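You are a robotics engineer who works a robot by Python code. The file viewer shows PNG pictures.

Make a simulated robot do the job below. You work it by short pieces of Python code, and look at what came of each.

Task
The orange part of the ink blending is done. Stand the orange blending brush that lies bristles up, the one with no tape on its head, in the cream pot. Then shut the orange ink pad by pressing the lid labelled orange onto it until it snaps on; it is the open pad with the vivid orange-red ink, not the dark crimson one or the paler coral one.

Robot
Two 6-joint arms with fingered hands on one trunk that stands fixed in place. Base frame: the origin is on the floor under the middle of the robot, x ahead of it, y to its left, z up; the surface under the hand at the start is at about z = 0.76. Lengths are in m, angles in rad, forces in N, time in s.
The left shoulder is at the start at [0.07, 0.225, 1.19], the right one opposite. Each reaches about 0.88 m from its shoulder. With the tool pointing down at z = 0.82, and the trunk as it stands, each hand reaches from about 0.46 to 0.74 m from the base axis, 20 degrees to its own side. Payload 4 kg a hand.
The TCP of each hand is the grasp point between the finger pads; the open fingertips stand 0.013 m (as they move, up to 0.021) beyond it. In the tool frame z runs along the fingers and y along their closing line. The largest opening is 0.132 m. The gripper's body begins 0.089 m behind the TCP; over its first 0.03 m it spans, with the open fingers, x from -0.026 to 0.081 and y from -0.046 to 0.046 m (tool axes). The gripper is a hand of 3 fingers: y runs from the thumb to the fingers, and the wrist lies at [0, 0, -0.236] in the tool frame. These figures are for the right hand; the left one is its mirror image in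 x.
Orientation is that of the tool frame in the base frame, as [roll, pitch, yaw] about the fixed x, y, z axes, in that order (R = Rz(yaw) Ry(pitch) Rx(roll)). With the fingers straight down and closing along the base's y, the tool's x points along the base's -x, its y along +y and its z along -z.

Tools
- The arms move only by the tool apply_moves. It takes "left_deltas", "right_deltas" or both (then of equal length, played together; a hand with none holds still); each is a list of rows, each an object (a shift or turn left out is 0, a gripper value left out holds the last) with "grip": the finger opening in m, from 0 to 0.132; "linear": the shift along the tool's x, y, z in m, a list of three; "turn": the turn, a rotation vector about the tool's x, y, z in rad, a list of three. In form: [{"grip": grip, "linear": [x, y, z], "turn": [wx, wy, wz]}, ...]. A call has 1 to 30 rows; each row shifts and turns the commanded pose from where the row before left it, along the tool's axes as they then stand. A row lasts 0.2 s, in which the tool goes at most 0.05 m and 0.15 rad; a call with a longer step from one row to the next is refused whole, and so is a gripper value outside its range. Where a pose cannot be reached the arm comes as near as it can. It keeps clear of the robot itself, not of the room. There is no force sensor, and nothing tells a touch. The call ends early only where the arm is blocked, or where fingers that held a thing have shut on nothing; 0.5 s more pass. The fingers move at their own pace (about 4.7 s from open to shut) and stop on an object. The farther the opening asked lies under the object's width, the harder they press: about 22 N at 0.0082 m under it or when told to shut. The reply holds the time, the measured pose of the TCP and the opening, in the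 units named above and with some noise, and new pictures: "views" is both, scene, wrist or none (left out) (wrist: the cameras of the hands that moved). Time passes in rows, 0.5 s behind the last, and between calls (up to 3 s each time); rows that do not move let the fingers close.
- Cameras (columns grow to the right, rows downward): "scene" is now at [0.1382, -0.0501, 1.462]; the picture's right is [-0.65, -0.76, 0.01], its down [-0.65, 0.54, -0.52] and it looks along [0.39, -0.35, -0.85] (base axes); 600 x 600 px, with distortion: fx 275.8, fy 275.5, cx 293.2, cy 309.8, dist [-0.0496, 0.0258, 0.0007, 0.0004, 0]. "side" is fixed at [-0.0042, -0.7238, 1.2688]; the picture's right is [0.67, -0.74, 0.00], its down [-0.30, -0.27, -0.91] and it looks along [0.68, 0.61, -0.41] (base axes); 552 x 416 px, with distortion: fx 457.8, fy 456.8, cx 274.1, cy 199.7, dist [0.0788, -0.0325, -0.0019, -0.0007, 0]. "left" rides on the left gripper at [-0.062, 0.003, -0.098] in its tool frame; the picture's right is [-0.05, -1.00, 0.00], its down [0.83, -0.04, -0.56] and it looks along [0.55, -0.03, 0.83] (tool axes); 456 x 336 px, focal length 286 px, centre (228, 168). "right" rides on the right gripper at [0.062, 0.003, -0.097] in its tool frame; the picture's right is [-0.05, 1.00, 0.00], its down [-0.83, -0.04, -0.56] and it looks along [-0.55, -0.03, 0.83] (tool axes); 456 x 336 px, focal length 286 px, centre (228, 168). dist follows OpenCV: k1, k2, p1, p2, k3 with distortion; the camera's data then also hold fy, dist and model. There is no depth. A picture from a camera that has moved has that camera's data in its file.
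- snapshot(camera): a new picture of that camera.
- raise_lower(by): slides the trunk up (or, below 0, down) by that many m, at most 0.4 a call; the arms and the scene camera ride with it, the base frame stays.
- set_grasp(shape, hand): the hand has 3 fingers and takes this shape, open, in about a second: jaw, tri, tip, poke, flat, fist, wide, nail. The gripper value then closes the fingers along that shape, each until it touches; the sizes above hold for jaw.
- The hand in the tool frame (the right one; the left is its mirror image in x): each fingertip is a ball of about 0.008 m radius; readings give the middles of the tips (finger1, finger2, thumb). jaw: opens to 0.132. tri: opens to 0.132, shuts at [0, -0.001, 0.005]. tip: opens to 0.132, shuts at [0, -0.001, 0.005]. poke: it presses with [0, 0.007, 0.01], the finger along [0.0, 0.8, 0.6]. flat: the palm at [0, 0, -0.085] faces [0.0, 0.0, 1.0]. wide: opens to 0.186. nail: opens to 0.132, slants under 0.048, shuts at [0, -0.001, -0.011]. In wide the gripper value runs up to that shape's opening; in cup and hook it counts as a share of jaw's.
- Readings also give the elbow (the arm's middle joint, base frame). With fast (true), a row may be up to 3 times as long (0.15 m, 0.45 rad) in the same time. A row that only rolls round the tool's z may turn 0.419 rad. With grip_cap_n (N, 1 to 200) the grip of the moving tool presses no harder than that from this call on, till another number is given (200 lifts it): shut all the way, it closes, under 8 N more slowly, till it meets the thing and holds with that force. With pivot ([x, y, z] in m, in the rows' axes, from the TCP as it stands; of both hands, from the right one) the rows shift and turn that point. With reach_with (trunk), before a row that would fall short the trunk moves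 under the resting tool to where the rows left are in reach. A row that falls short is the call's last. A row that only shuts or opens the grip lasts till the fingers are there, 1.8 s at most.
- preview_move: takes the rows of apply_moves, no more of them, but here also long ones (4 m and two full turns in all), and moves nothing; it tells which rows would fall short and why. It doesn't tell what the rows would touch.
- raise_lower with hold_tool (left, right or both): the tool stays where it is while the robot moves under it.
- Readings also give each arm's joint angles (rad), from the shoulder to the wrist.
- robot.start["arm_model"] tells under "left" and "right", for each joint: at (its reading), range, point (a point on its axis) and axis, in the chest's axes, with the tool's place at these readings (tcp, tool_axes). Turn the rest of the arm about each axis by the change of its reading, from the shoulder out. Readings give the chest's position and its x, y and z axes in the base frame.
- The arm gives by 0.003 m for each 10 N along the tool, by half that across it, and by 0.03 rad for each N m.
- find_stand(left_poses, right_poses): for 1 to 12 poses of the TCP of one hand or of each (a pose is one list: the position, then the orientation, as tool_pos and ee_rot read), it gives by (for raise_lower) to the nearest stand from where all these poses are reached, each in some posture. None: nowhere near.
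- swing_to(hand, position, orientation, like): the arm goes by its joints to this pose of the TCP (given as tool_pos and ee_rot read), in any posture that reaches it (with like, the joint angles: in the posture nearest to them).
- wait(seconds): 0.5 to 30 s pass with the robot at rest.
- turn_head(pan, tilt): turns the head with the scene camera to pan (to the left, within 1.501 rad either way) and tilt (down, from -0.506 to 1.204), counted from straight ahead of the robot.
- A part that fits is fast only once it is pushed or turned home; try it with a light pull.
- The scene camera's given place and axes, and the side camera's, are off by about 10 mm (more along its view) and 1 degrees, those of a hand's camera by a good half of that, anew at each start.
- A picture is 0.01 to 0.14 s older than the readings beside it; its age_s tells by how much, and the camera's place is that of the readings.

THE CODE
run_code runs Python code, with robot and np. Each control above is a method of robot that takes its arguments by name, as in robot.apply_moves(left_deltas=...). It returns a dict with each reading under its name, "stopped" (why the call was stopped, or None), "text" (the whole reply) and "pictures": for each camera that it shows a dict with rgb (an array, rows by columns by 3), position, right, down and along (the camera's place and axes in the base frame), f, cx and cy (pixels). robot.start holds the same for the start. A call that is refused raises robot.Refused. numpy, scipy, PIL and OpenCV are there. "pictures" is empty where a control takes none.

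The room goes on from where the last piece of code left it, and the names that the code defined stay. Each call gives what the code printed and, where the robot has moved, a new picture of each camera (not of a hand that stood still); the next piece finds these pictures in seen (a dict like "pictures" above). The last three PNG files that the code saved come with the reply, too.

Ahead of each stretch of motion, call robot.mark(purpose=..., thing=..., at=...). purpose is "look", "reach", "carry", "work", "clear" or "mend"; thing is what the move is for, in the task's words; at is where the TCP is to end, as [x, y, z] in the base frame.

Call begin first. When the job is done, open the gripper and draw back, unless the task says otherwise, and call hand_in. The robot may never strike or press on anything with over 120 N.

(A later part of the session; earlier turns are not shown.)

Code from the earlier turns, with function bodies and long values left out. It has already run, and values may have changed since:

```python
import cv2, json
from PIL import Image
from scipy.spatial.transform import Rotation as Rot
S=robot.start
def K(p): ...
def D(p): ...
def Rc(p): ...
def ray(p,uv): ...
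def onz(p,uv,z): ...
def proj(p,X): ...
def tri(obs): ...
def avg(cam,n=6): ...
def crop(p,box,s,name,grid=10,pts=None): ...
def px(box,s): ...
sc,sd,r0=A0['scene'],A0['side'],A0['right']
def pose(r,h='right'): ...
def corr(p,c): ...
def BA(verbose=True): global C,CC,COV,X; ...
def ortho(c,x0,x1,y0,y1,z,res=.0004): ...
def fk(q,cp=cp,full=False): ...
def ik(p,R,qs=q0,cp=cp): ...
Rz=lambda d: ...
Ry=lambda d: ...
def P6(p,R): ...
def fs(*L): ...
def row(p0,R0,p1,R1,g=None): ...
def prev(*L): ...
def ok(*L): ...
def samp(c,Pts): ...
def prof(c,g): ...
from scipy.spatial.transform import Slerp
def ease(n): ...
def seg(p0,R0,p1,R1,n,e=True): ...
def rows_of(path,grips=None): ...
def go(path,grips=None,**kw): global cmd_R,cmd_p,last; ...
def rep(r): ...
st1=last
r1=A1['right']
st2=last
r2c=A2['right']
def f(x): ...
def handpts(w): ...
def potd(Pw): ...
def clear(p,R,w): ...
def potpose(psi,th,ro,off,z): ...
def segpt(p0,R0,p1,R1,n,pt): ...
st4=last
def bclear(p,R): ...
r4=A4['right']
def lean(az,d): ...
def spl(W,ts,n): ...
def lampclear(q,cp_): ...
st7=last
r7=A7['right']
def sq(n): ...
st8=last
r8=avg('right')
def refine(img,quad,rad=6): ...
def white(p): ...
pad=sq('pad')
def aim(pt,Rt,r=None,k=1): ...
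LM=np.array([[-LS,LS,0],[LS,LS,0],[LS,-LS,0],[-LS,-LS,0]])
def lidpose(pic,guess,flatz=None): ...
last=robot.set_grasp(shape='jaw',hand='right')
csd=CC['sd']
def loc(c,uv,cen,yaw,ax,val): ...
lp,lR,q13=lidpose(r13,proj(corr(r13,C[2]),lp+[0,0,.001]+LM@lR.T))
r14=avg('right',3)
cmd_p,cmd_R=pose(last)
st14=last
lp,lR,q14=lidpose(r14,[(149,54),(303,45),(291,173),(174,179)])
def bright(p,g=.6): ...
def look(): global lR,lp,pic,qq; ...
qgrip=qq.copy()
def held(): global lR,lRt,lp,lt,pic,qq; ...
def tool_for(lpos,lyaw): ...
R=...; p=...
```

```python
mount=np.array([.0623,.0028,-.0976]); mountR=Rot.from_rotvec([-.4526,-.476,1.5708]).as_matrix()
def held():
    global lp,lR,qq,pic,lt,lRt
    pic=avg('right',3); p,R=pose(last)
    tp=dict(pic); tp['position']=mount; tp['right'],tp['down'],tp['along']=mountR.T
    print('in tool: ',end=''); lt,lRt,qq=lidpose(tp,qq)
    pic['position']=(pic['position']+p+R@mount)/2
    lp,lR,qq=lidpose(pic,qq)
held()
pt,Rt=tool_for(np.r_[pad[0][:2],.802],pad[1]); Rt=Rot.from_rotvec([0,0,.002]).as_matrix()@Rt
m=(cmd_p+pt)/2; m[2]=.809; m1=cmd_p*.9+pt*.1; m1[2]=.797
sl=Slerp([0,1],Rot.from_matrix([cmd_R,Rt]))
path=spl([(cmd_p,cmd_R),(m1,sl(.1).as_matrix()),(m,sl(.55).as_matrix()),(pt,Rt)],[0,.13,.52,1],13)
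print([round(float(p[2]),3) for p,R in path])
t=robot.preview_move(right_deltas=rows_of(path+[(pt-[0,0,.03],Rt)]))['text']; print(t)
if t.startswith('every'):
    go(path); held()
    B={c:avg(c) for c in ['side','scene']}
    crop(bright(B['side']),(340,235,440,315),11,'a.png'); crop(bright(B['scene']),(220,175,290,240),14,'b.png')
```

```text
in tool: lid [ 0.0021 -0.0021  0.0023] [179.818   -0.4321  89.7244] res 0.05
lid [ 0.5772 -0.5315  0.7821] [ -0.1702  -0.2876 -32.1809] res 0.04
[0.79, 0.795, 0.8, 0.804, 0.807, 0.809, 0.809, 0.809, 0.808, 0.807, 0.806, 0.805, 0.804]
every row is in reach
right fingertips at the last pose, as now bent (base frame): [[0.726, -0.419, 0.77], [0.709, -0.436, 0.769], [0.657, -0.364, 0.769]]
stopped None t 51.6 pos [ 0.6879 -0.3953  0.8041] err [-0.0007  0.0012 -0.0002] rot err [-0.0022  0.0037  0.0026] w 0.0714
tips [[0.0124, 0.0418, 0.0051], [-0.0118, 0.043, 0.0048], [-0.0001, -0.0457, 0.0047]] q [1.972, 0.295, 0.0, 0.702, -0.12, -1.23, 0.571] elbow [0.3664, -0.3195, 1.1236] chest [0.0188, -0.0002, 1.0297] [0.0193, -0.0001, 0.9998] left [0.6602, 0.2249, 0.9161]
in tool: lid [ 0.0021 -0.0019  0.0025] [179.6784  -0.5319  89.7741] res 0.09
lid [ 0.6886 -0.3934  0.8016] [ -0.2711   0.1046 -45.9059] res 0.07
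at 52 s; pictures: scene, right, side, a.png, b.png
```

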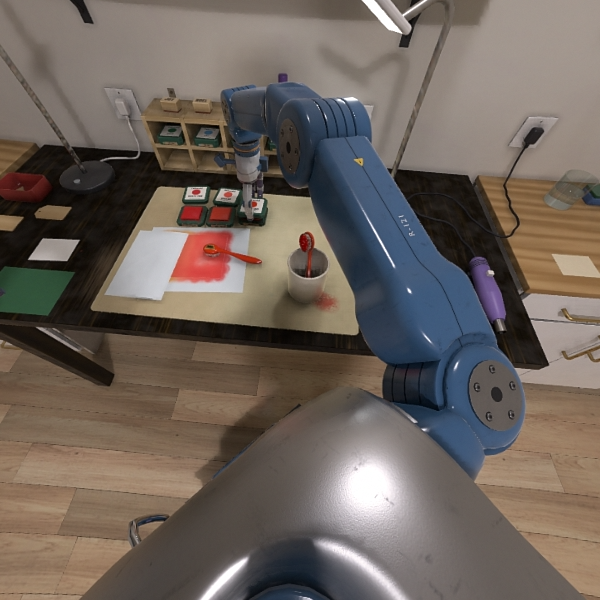

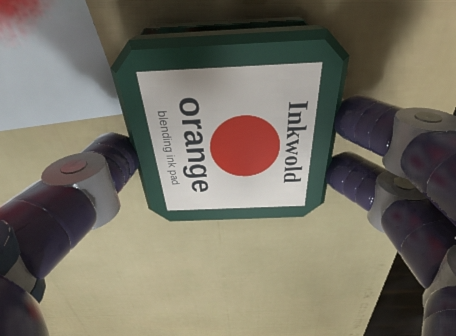

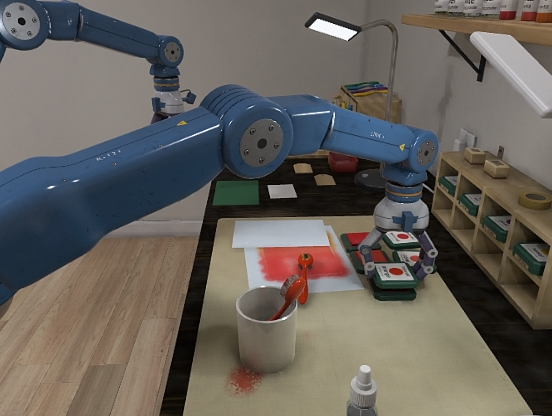

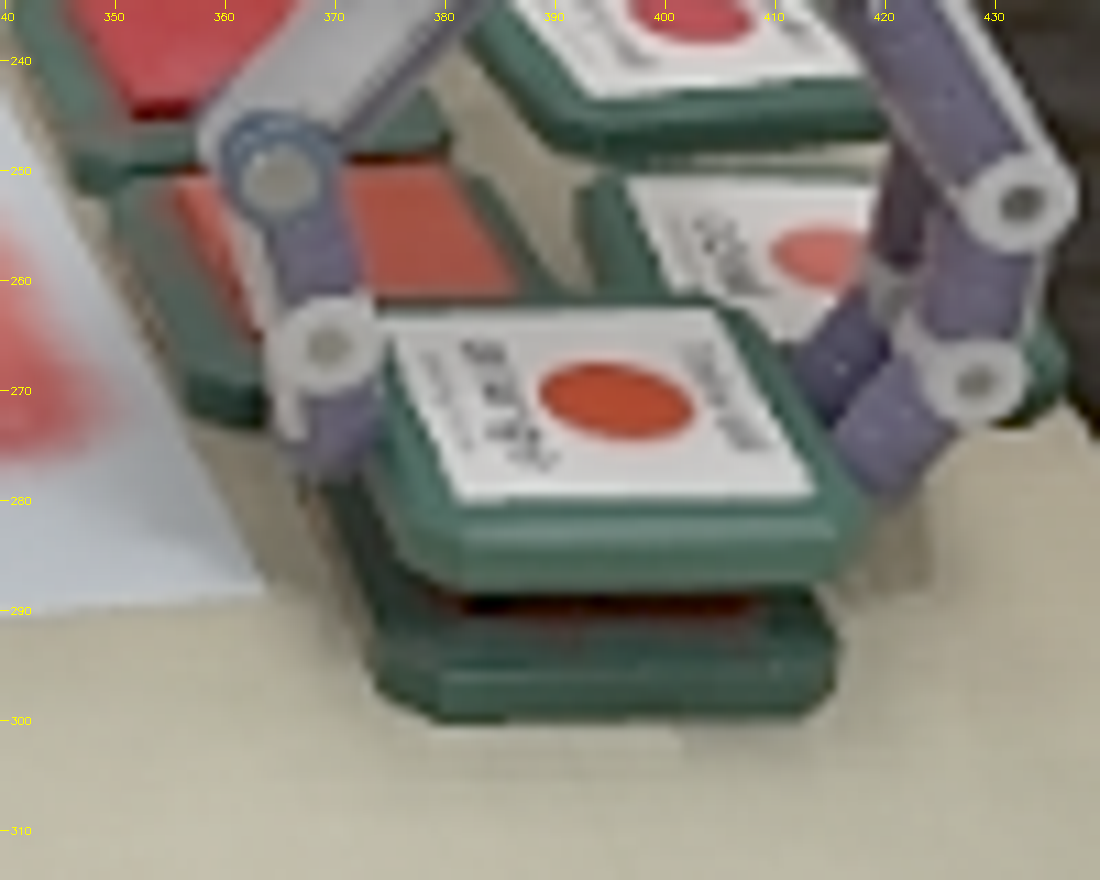

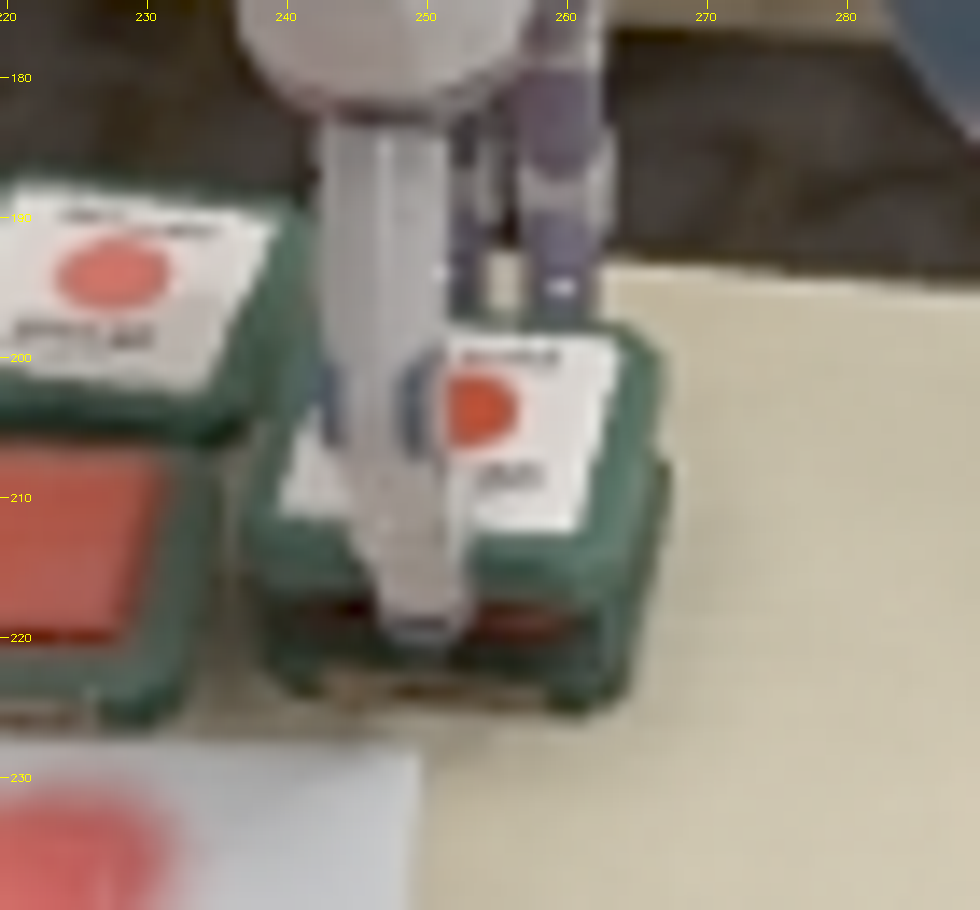

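```python
def octo(h,c,z): return np.array([[sx*a,sy*b,z] for sx in(-1,1) for sy in(-1,1) for a,b in((h,h-c),(h-c,h))])
padP=pad[0]+np.vstack([octo(.0378,.008,-.0063),octo(.0378,.008,-.0175)])@Rz(pad[1]).T
lidP=lp+np.vstack([LM,octo(.038,.008,-.0116)])@lR.T
hc=corr(pic,C[2])
crop(bright(pic,.45),(100,0,360,130),5,'a.png',pts=proj(hc,np.vstack([padP,X['paperFR']])))
crop(bright(B['side']),(360,255,425,305),16,'b.png',pts=proj(csd,np.vstack([padP,lidP])))
crop(bright(pic,.4),(120,5,350,55),6,'c.png')
qs=refine(white(B['side']),proj(csd,lidP[:4]),2); print(qs-proj(csd,lidP[:4]))
```

```text
[[ 1.2281  0.0996]
 [ 0.8672 -0.1621]
 [ 1.1096  0.0844]
 [ 0.7664 -0.3768]]
at 52 s; pictures: a.png, b.png, c.png
```

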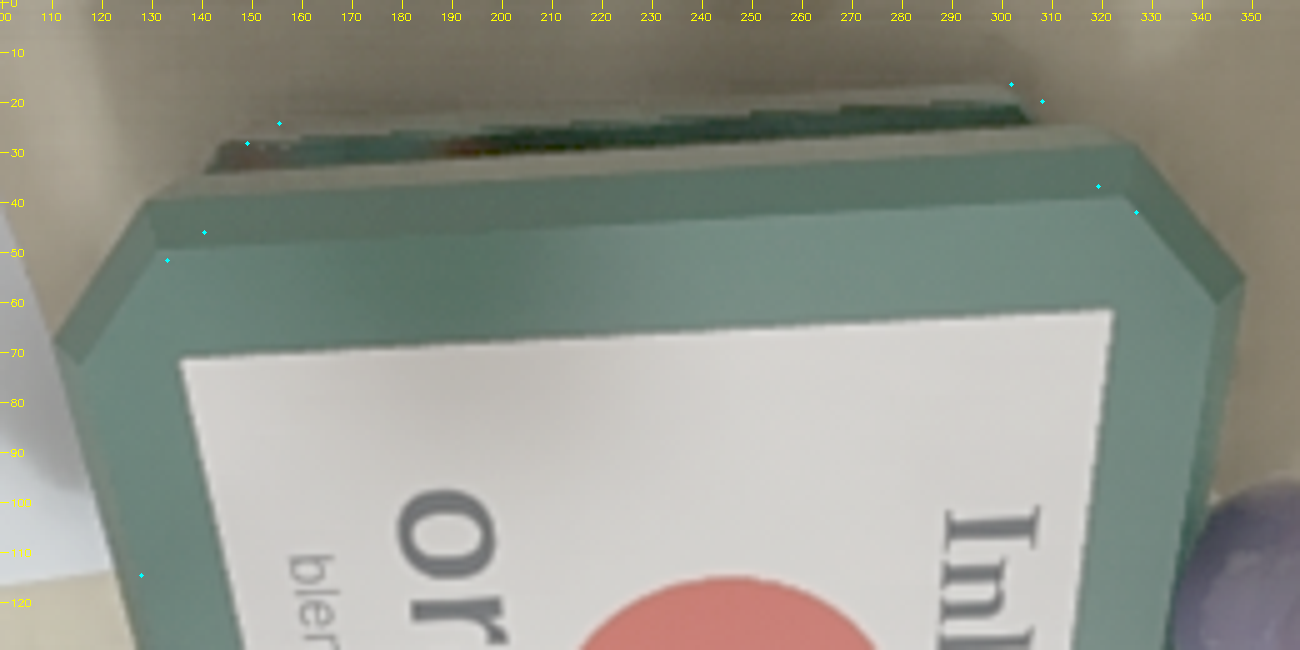

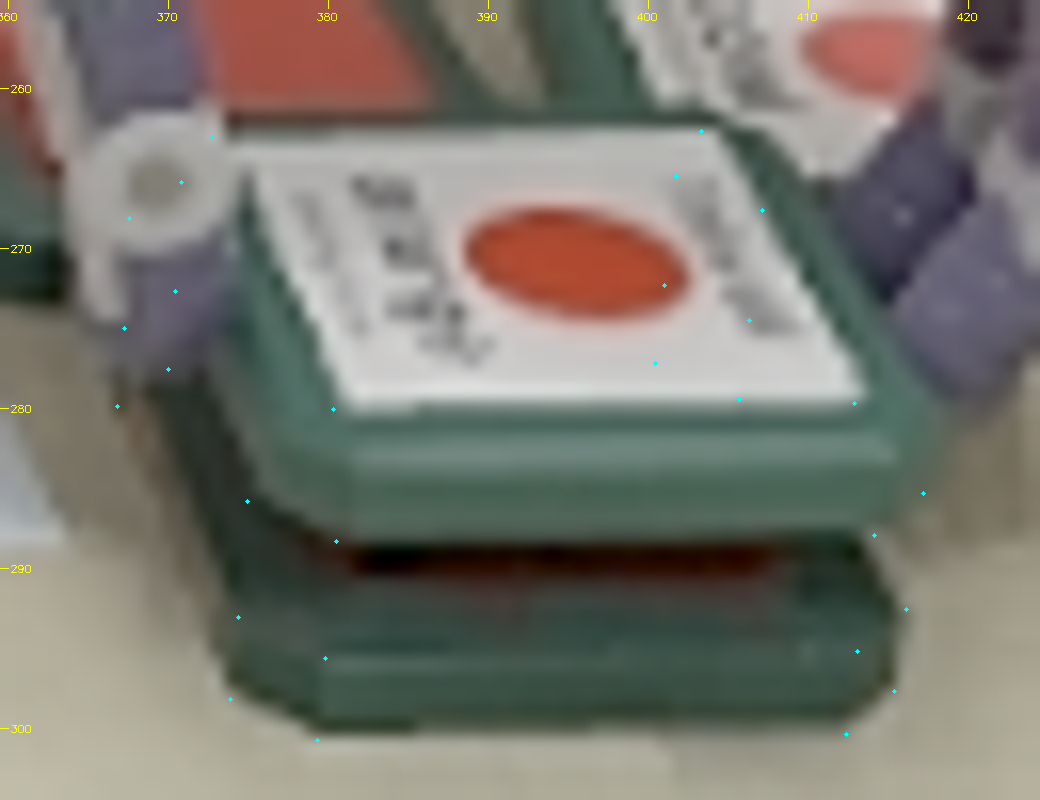

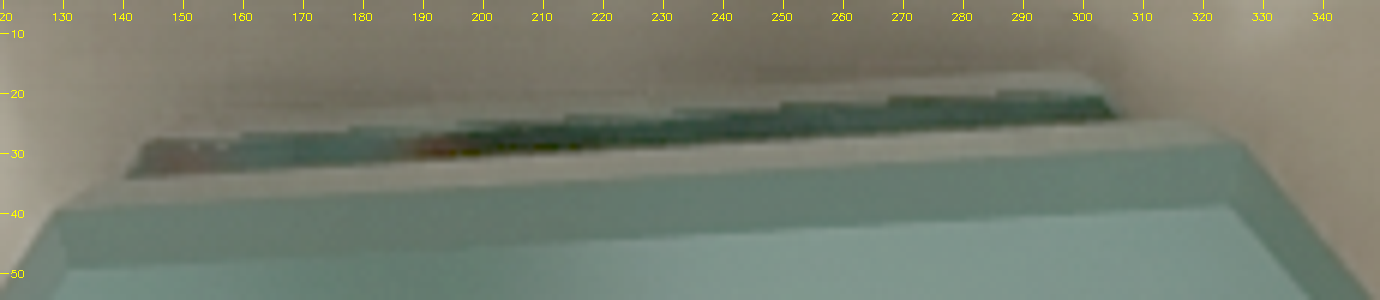

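```python
uP=Rz(pad[1])@[1,0,0]; vP=Rz(pad[1])@[0,1,0]
R1=Rz(-.2)@cmd_R
go([(cmd_p-uP*a+[0,0,-z],R1) for a,z in ((.0012,.002),(.002,.006),(.002,.0095),(.002,.012))]); held()
B={c:avg(c) for c in ['side']}
def show():
    lidP=lp+np.vstack([LM,octo(.038,.008,-.0116)])@lR.T; hc=corr(pic,C[2])
    crop(bright(pic,.4),(100,0,360,130),5,'a.png',pts=proj(hc,np.vstack([padP,X['paperFR']])))
    crop(bright(B['side']),(360,255,425,305),16,'b.png',pts=proj(csd,np.vstack([padP,lidP])))
    qs=refine(white(B['side']),proj(csd,lidP[:4]),2); print(qs-proj(csd,lidP[:4]),'lid-pad',Rz(-pad[1])@(lp-pad[0]))
show()
```

```text
stopped None t 53.0 pos [ 0.6878 -0.3976  0.7923] err [ 0.0006 -0.0025  0.    ] rot err [0.0007 0.0065 0.0011] w 0.0709
tips [[0.0114, 0.0416, 0.0046], [-0.0128, 0.0419, 0.005], [-0.0001, -0.0457, 0.0047]] q [1.957, 0.298, 0.0, 0.707, -0.112, -1.215, 0.571] elbow [0.3673, -0.3214, 1.1179] chest [0.0187, -0.0001, 1.0297] [0.0192, 0.0, 0.9998] left [0.6601, 0.2249, 0.9162]
in tool: lid [ 0.0021 -0.002   0.0024] [179.6346  -0.2399  89.6993] res 0.08
lid [ 0.6886 -0.3944  0.7902] [ -0.2267   0.1411 -46.1225] res 0.07
[[ 0.2447 -0.2009]
 [ 0.2195 -0.333 ]
 [-0.05   -0.3171]
 [ 0.1237 -0.2313]] lid-pad [ 0.0005 -0.0006  0.0094]
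at 53 s; pictures: scene, right, side, a.png, b.png
```

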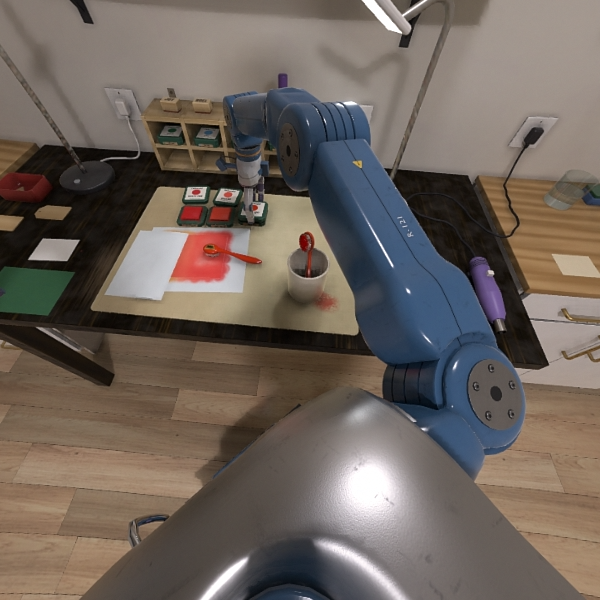

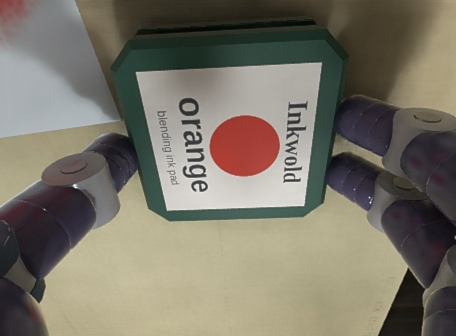

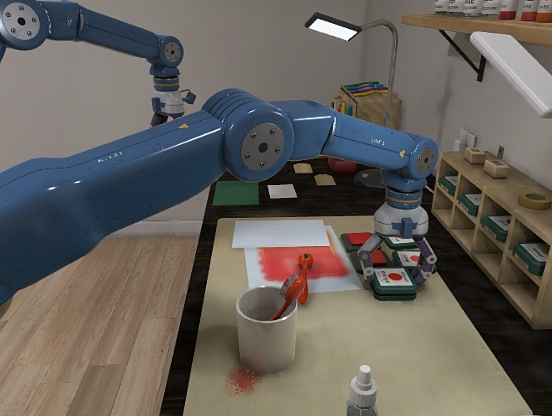

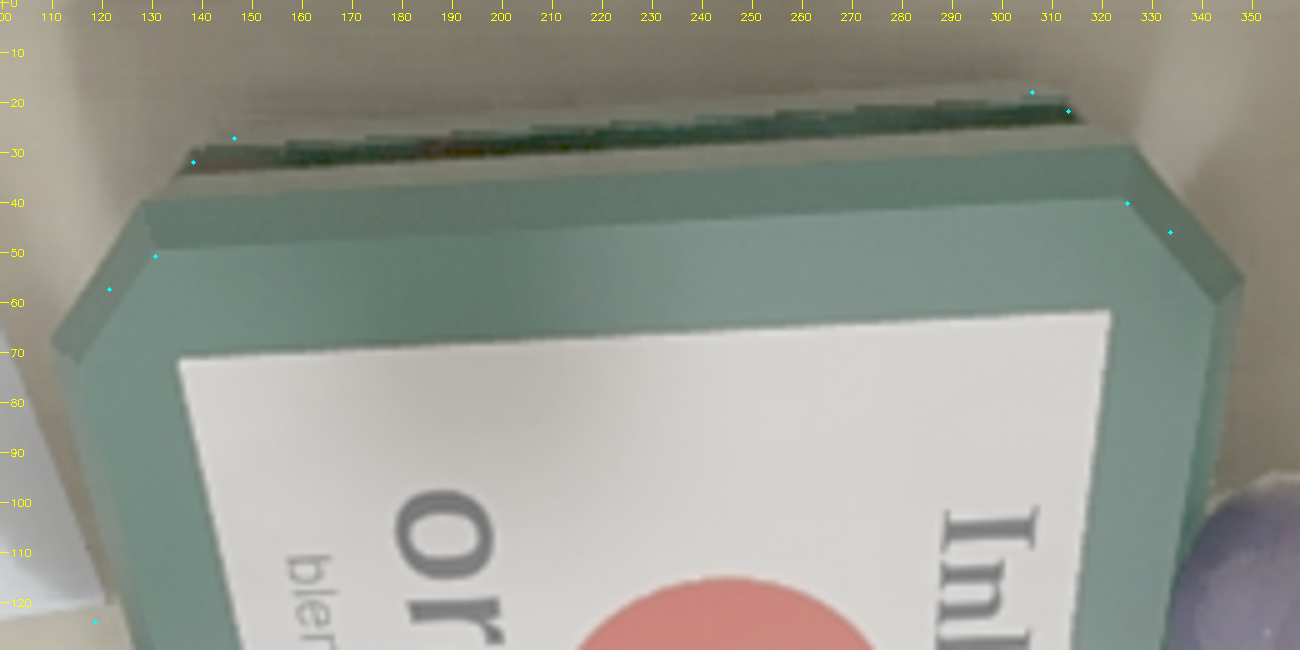

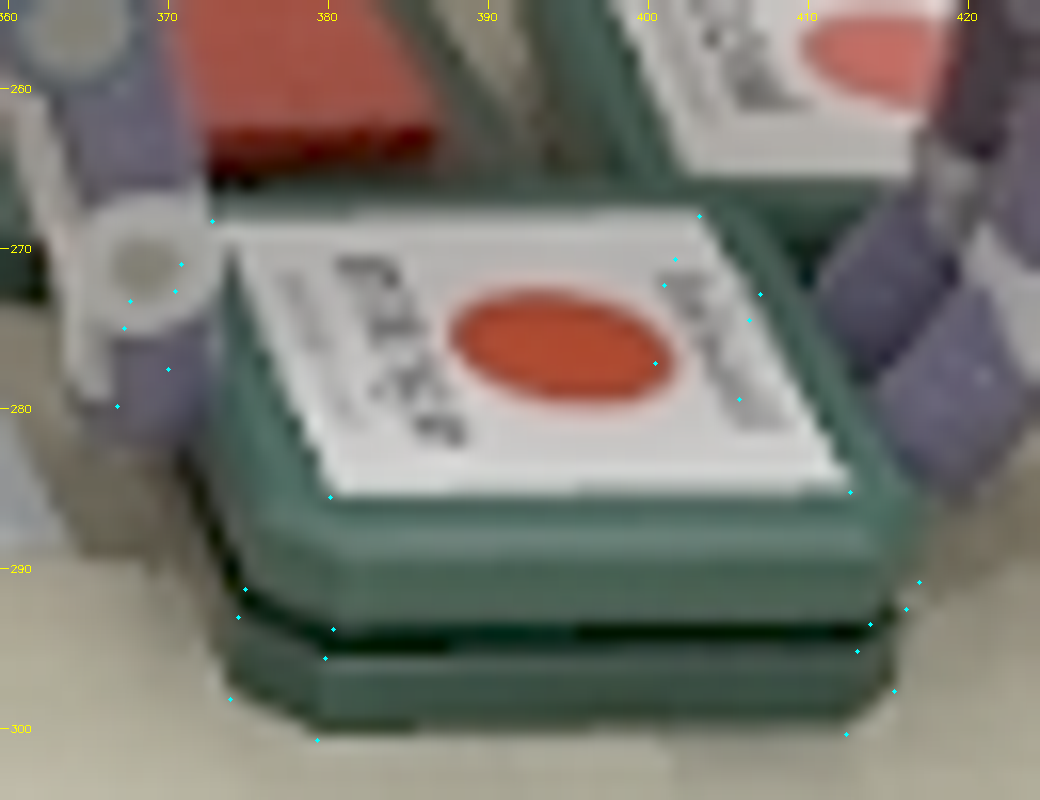

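```python
s=vP*.0009-uP*.0003
go([(cmd_p+s+[0,0,-z],cmd_R) for z in (.001,.003,.005,.006)]); held()
B={c:avg(c) for c in ['side']}; show()
```

```text
stopped None t 54.2 pos [ 0.6888 -0.3963  0.7882] err [ 0.0011 -0.002   0.0019] rot err [-0.0009 -0.0006  0.0021] w 0.0709
tips [[0.0113, 0.0428, 0.0047], [-0.0121, 0.0434, 0.0051], [-0.0001, -0.0457, 0.0047]] q [1.946, 0.295, 0.0, 0.703, -0.108, -1.204, 0.571] elbow [0.3706, -0.3179, 1.1158] chest [0.0184, 0.0002, 1.0298] [0.0189, 0.0003, 0.9998] left [0.6598, 0.2252, 0.9163]
in tool: lid [ 0.0022 -0.0018  0.0018] [179.7713  -0.6778  89.6923] res 0.06
lid [ 0.689  -0.3933  0.7866] [  0.0241   0.3231 -46.0974] res 0.06
[[ 0.5733 -0.4177]
 [ 0.4056 -0.3488]
 [ 0.4984 -0.3122]
 [ 0.4181 -0.2083]] lid-pad [-0.      0.0004  0.0058]
at 54 s; pictures: scene, right, side, a.png, b.png
```

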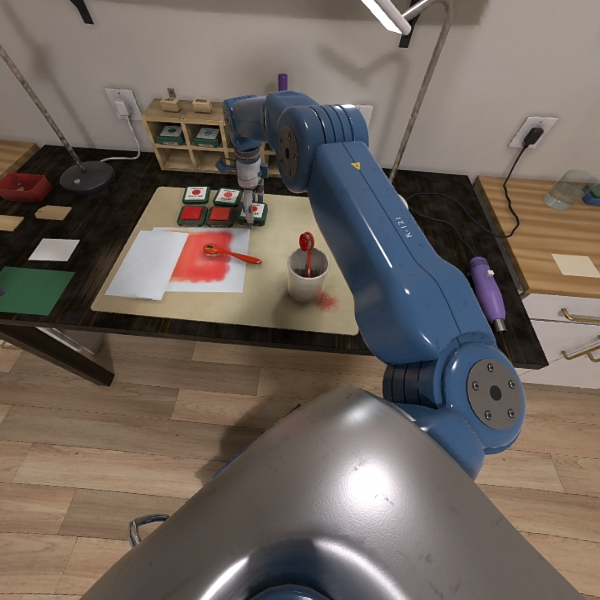

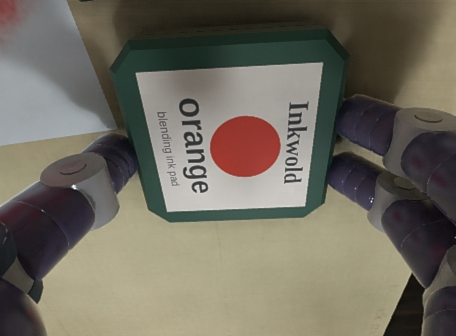

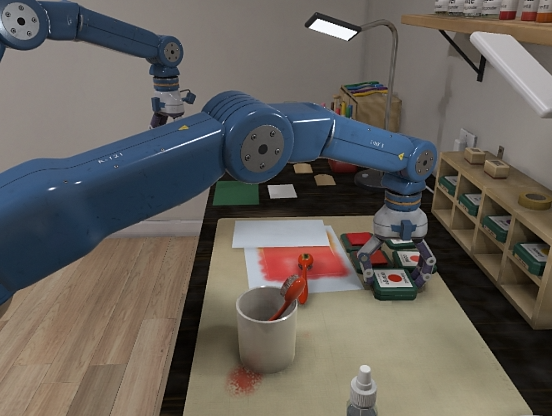

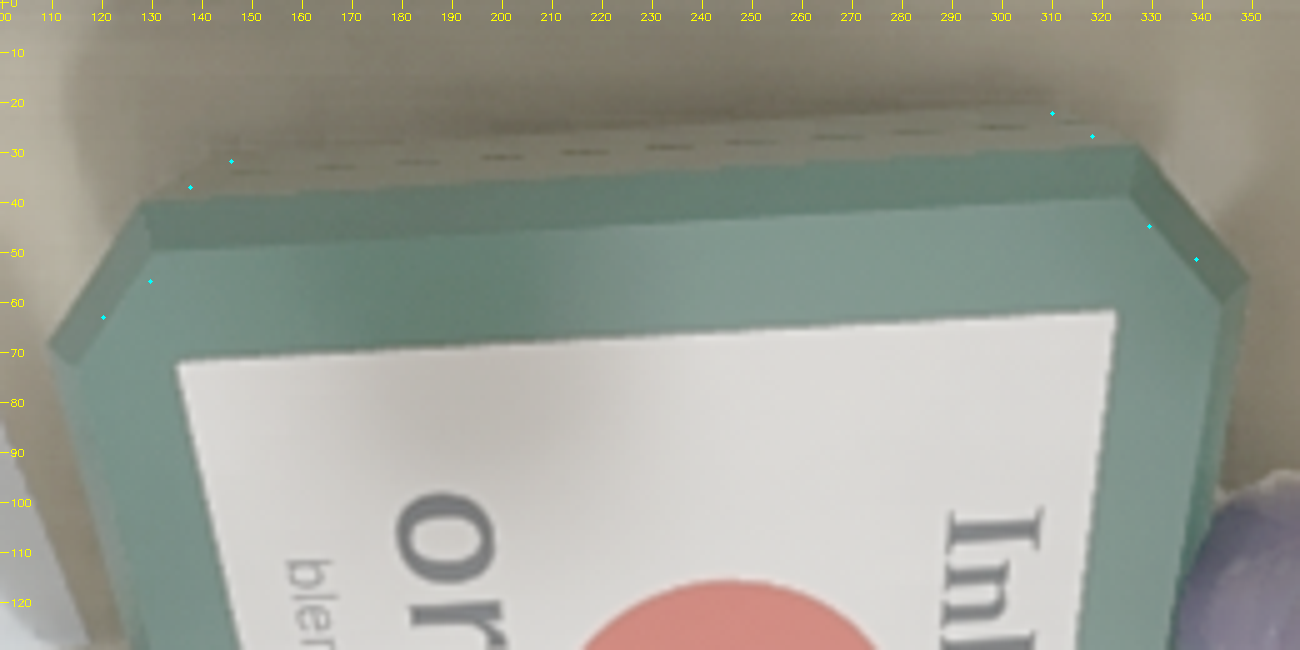

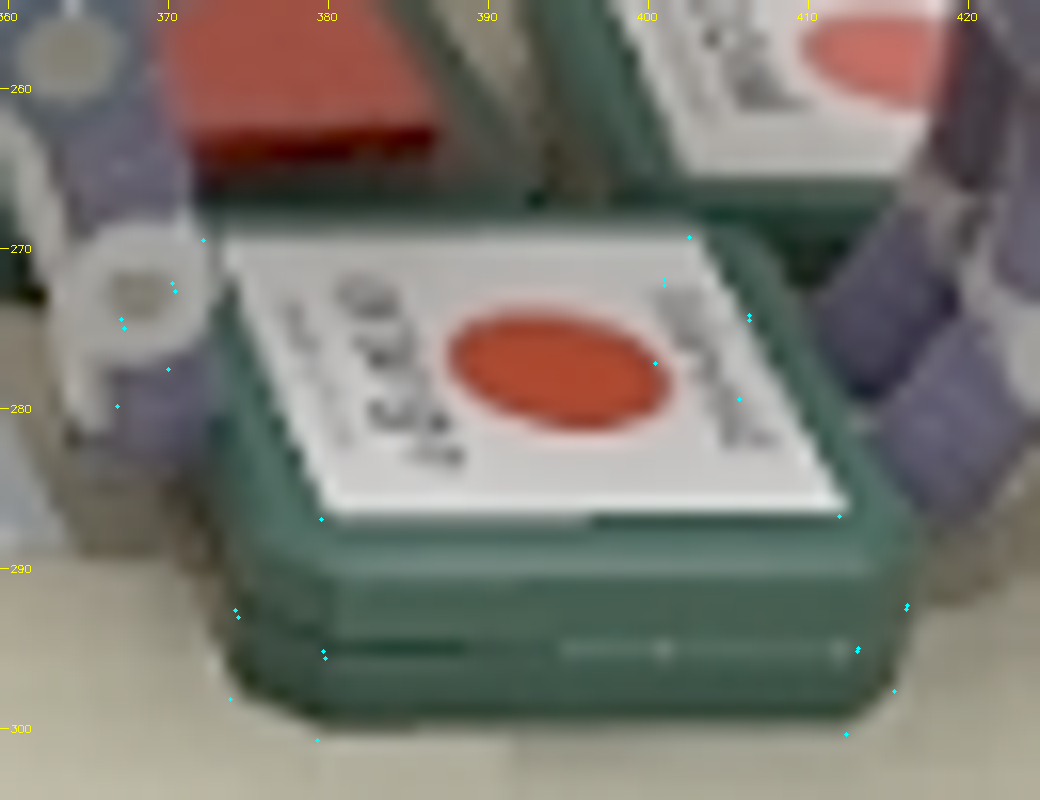

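```python
seat_p,seat_R=cmd_p.copy(),cmd_R.copy(); seat_pic=pic; seat_side=B['side']; seat_lp=lp.copy(); seat_qq=qq.copy()
top=seat_p+seat_R@np.array([.0022,-.0013,0])+[0,0,.0137]
robot.mark(purpose='work',thing='lid labelled orange, pressed onto the orange ink pad',at=[float(v) for v in top])
rad=Rz(-30)@[1,0,0]
a=seat_p+[0,0,.002]; h=top+[0,0,.005]
path=[(a,cmd_R),(a,cmd_R)]+seg(a,cmd_R,h,cmd_R,3)+[(h,cmd_R)]+[(top+[0,0,-z]+rad*max(z,0)*.2,cmd_R) for z in (-.002,0,.002,.004,.006,.008)]
t=robot.preview_move(right_deltas=rows_of(path+[(top+[0,0,-.016]+rad*.0035,cmd_R)]))['text']; print(t)
if t.startswith('every'):
    go(path,{1:.082,5:.038},grip_cap_n=200)
    look(); B={c:avg(c) for c in ['side']}; show()
```

```text
every row is in reach
right fingertips at the last pose, as now bent (base frame): [[0.73, -0.418, 0.779], [0.712, -0.434, 0.779], [0.66, -0.361, 0.779]]
stopped None t 58.8 pos [ 0.6896 -0.3919  0.7986] err [-0.0001  0.0007  0.0066] rot err [ 0.0027  0.0029 -0.0019] w 0.0379
tips [[0.0126, 0.0271, 0.0047], [-0.0115, 0.026, 0.0048], [-0.0005, -0.0275, 0.0038]] q [1.951, 0.291, 0.0, 0.684, -0.106, -1.234, 0.572] elbow [0.3688, -0.3163, 1.1191] chest [0.0169, 0.0002, 1.0301] [0.0174, 0.001, 0.9998] left [0.6582, 0.2259, 0.9171]
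lid [ 0.6887 -0.3933  0.7852] [  0.0721  -0.3289 -45.9319] res 0.29
in tool [-0.0016  0.0004  0.0134] tips on lid [[0.0269, 0.0139, 0.0086], [0.0255, -0.0102, 0.0085], [-0.0278, 0.0014, 0.0096]]
[[-2.1923 -0.6107]
 [-2.763  -0.0794]
 [ 1.4522  0.1121]
 [ 1.6336 -0.2041]] lid-pad [-0.0001  0.0002  0.0045]
at 59 s; pictures: scene, right, side, a.png, b.png
```

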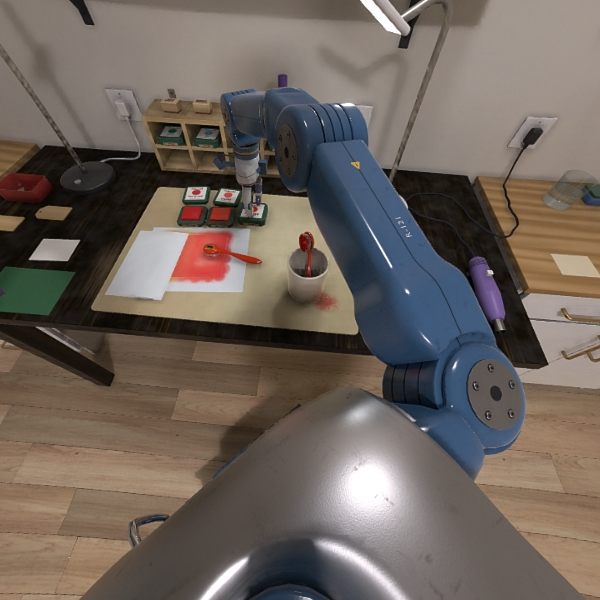

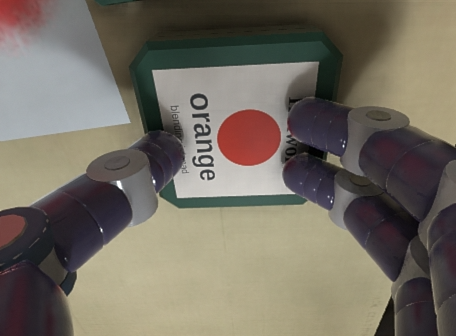

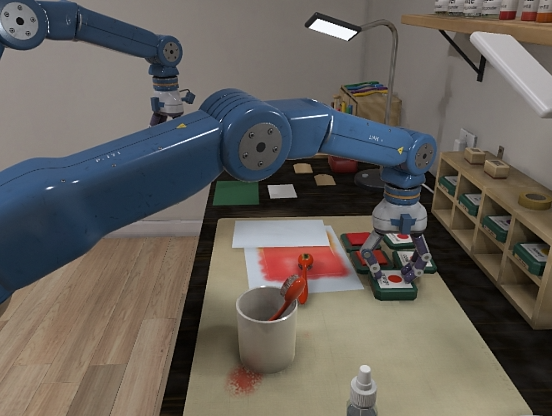

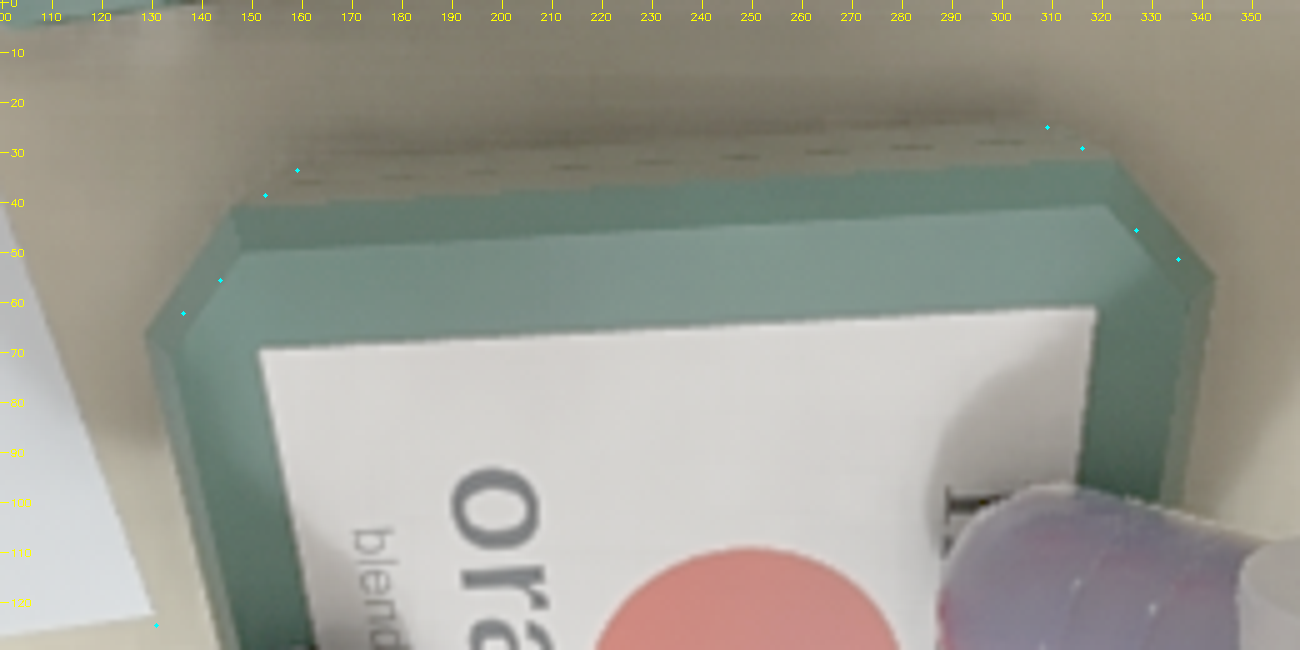

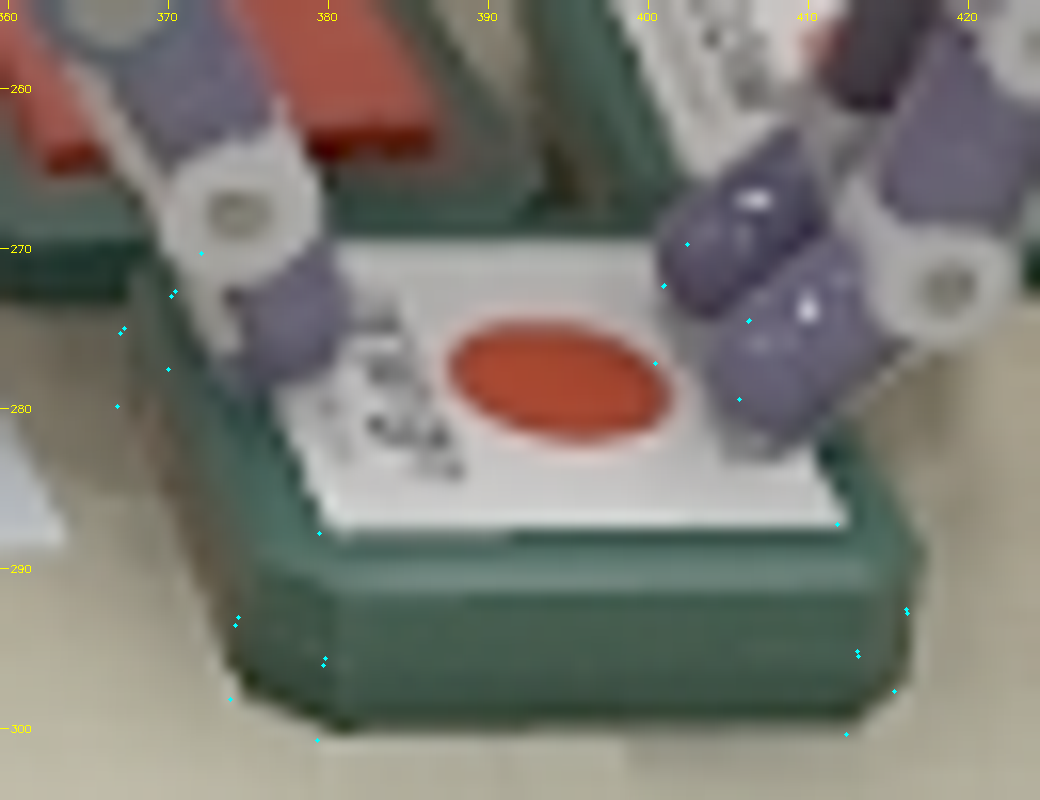

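```python
press1=B['side']
go([(top+[0,0,-z]+rad*z*.2,cmd_R) for z in (.010,.012,.0135,.0145,.0145)])
look(); press2=avg('side')
if last['stopped']: cmd_p,cmd_R=pose(last)
go(seg(cmd_p,cmd_R,top,seat_R,3,False)+[(h,seat_R)])
look(); B={c:avg(c) for c in ['side']}; show()
ims=[]
for s_im in (seat_side,press1,press2,B['side']):
    ims.append(cv2.resize(bright(s_im)[262:305,365:422],None,fx=10,fy=10,interpolation=cv2.INTER_CUBIC))
    rgb=s_im['rgb'].astype(float); red=np.clip(rgb[272:285,386:404,0]-rgb[272:285,386:404,1]-25,0,None); yy,xx=np.mgrid[272:285,386:404]
    col=rgb[283:291,383:403,2].mean(1)
    print((red*xx).sum()/red.sum(),(red*yy).sum()/red.sum(),col.round(0))
Image.fromarray(np.vstack([np.hstack(ims[:2]),np.hstack(ims[2:])])).save('c.png')
```

```text
stopped None t 60.2 pos [ 0.6898 -0.3922  0.7981] err [-0.0011  0.0011  0.0126] rot err [0.0041 0.0014 0.0001] w 0.0396
tips [[0.0126, 0.0271, 0.0047], [-0.0115, 0.026, 0.0048], [-0.0005, -0.0275, 0.0038]] q [1.932, 0.291, 0.0, 0.653, -0.098, -1.246, 0.567] elbow [0.3698, -0.3205, 1.1135] chest [0.0169, 0.0026, 1.0295] [0.0155, 0.0023, 0.9999] left [0.6563, 0.2269, 0.9165]
lid [ 0.6891 -0.3936  0.7852] [ -0.0287  -0.467  -45.7407] res 0.77
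in tool [-0.0015  0.0005  0.0129] tips on lid [[0.0268, 0.0138, 0.0081], [0.0254, -0.0103, 0.0079], [-0.0279, 0.0013, 0.0092]]
stopped None t 61.6 pos [ 0.6883 -0.3926  0.8052] err [-0.0001 -0.0008  0.0002] rot err [0.0028 0.0057 0.0001] w 0.0393
tips [[0.0126, 0.0271, 0.0047], [-0.0119, 0.0283, 0.0058], [-0.0005, -0.0275, 0.0038]] q [1.981, 0.291, 0.0, 0.714, -0.115, -1.23, 0.578] elbow [0.3669, -0.3188, 1.1229] chest [0.0198, -0.0003, 1.03] [0.0196, -0.0001, 0.9998] left [0.6586, 0.2251, 0.9168]
lid [ 0.6901 -0.392   0.7889] [  2.189   -2.1029 -44.7158] res 4.16
in tool [0.0017 0.0008 0.0163] tips on lid [[0.027, 0.0105, 0.0102], [0.0274, -0.0141, 0.01], [-0.0279, -0.0008, 0.0135]]
[[-1.7674  1.3984]
 [-1.8784  1.7829]
 [ 4.2255  2.0212]
 [ 4.5012  0.9738]] lid-pad [-0.0001  0.0021  0.0082]
394.46493871810327 277.76371308016877 [153. 165. 173. 189.  68.  50.  67.  78.]
394.30842997323816 278.49732381801965 [150. 152. 164. 172. 175.  52.  52.  73.]
394.4311071666297 278.5611271355669 [151. 151. 163. 171. 176.  56.  51.  72.]
396.73334942084944 278.4157818532818 [150. 157. 166. 174. 171.  44.  55.  73.]
at 62 s; pictures: scene, right, side, a.png, b.png, c.png
```

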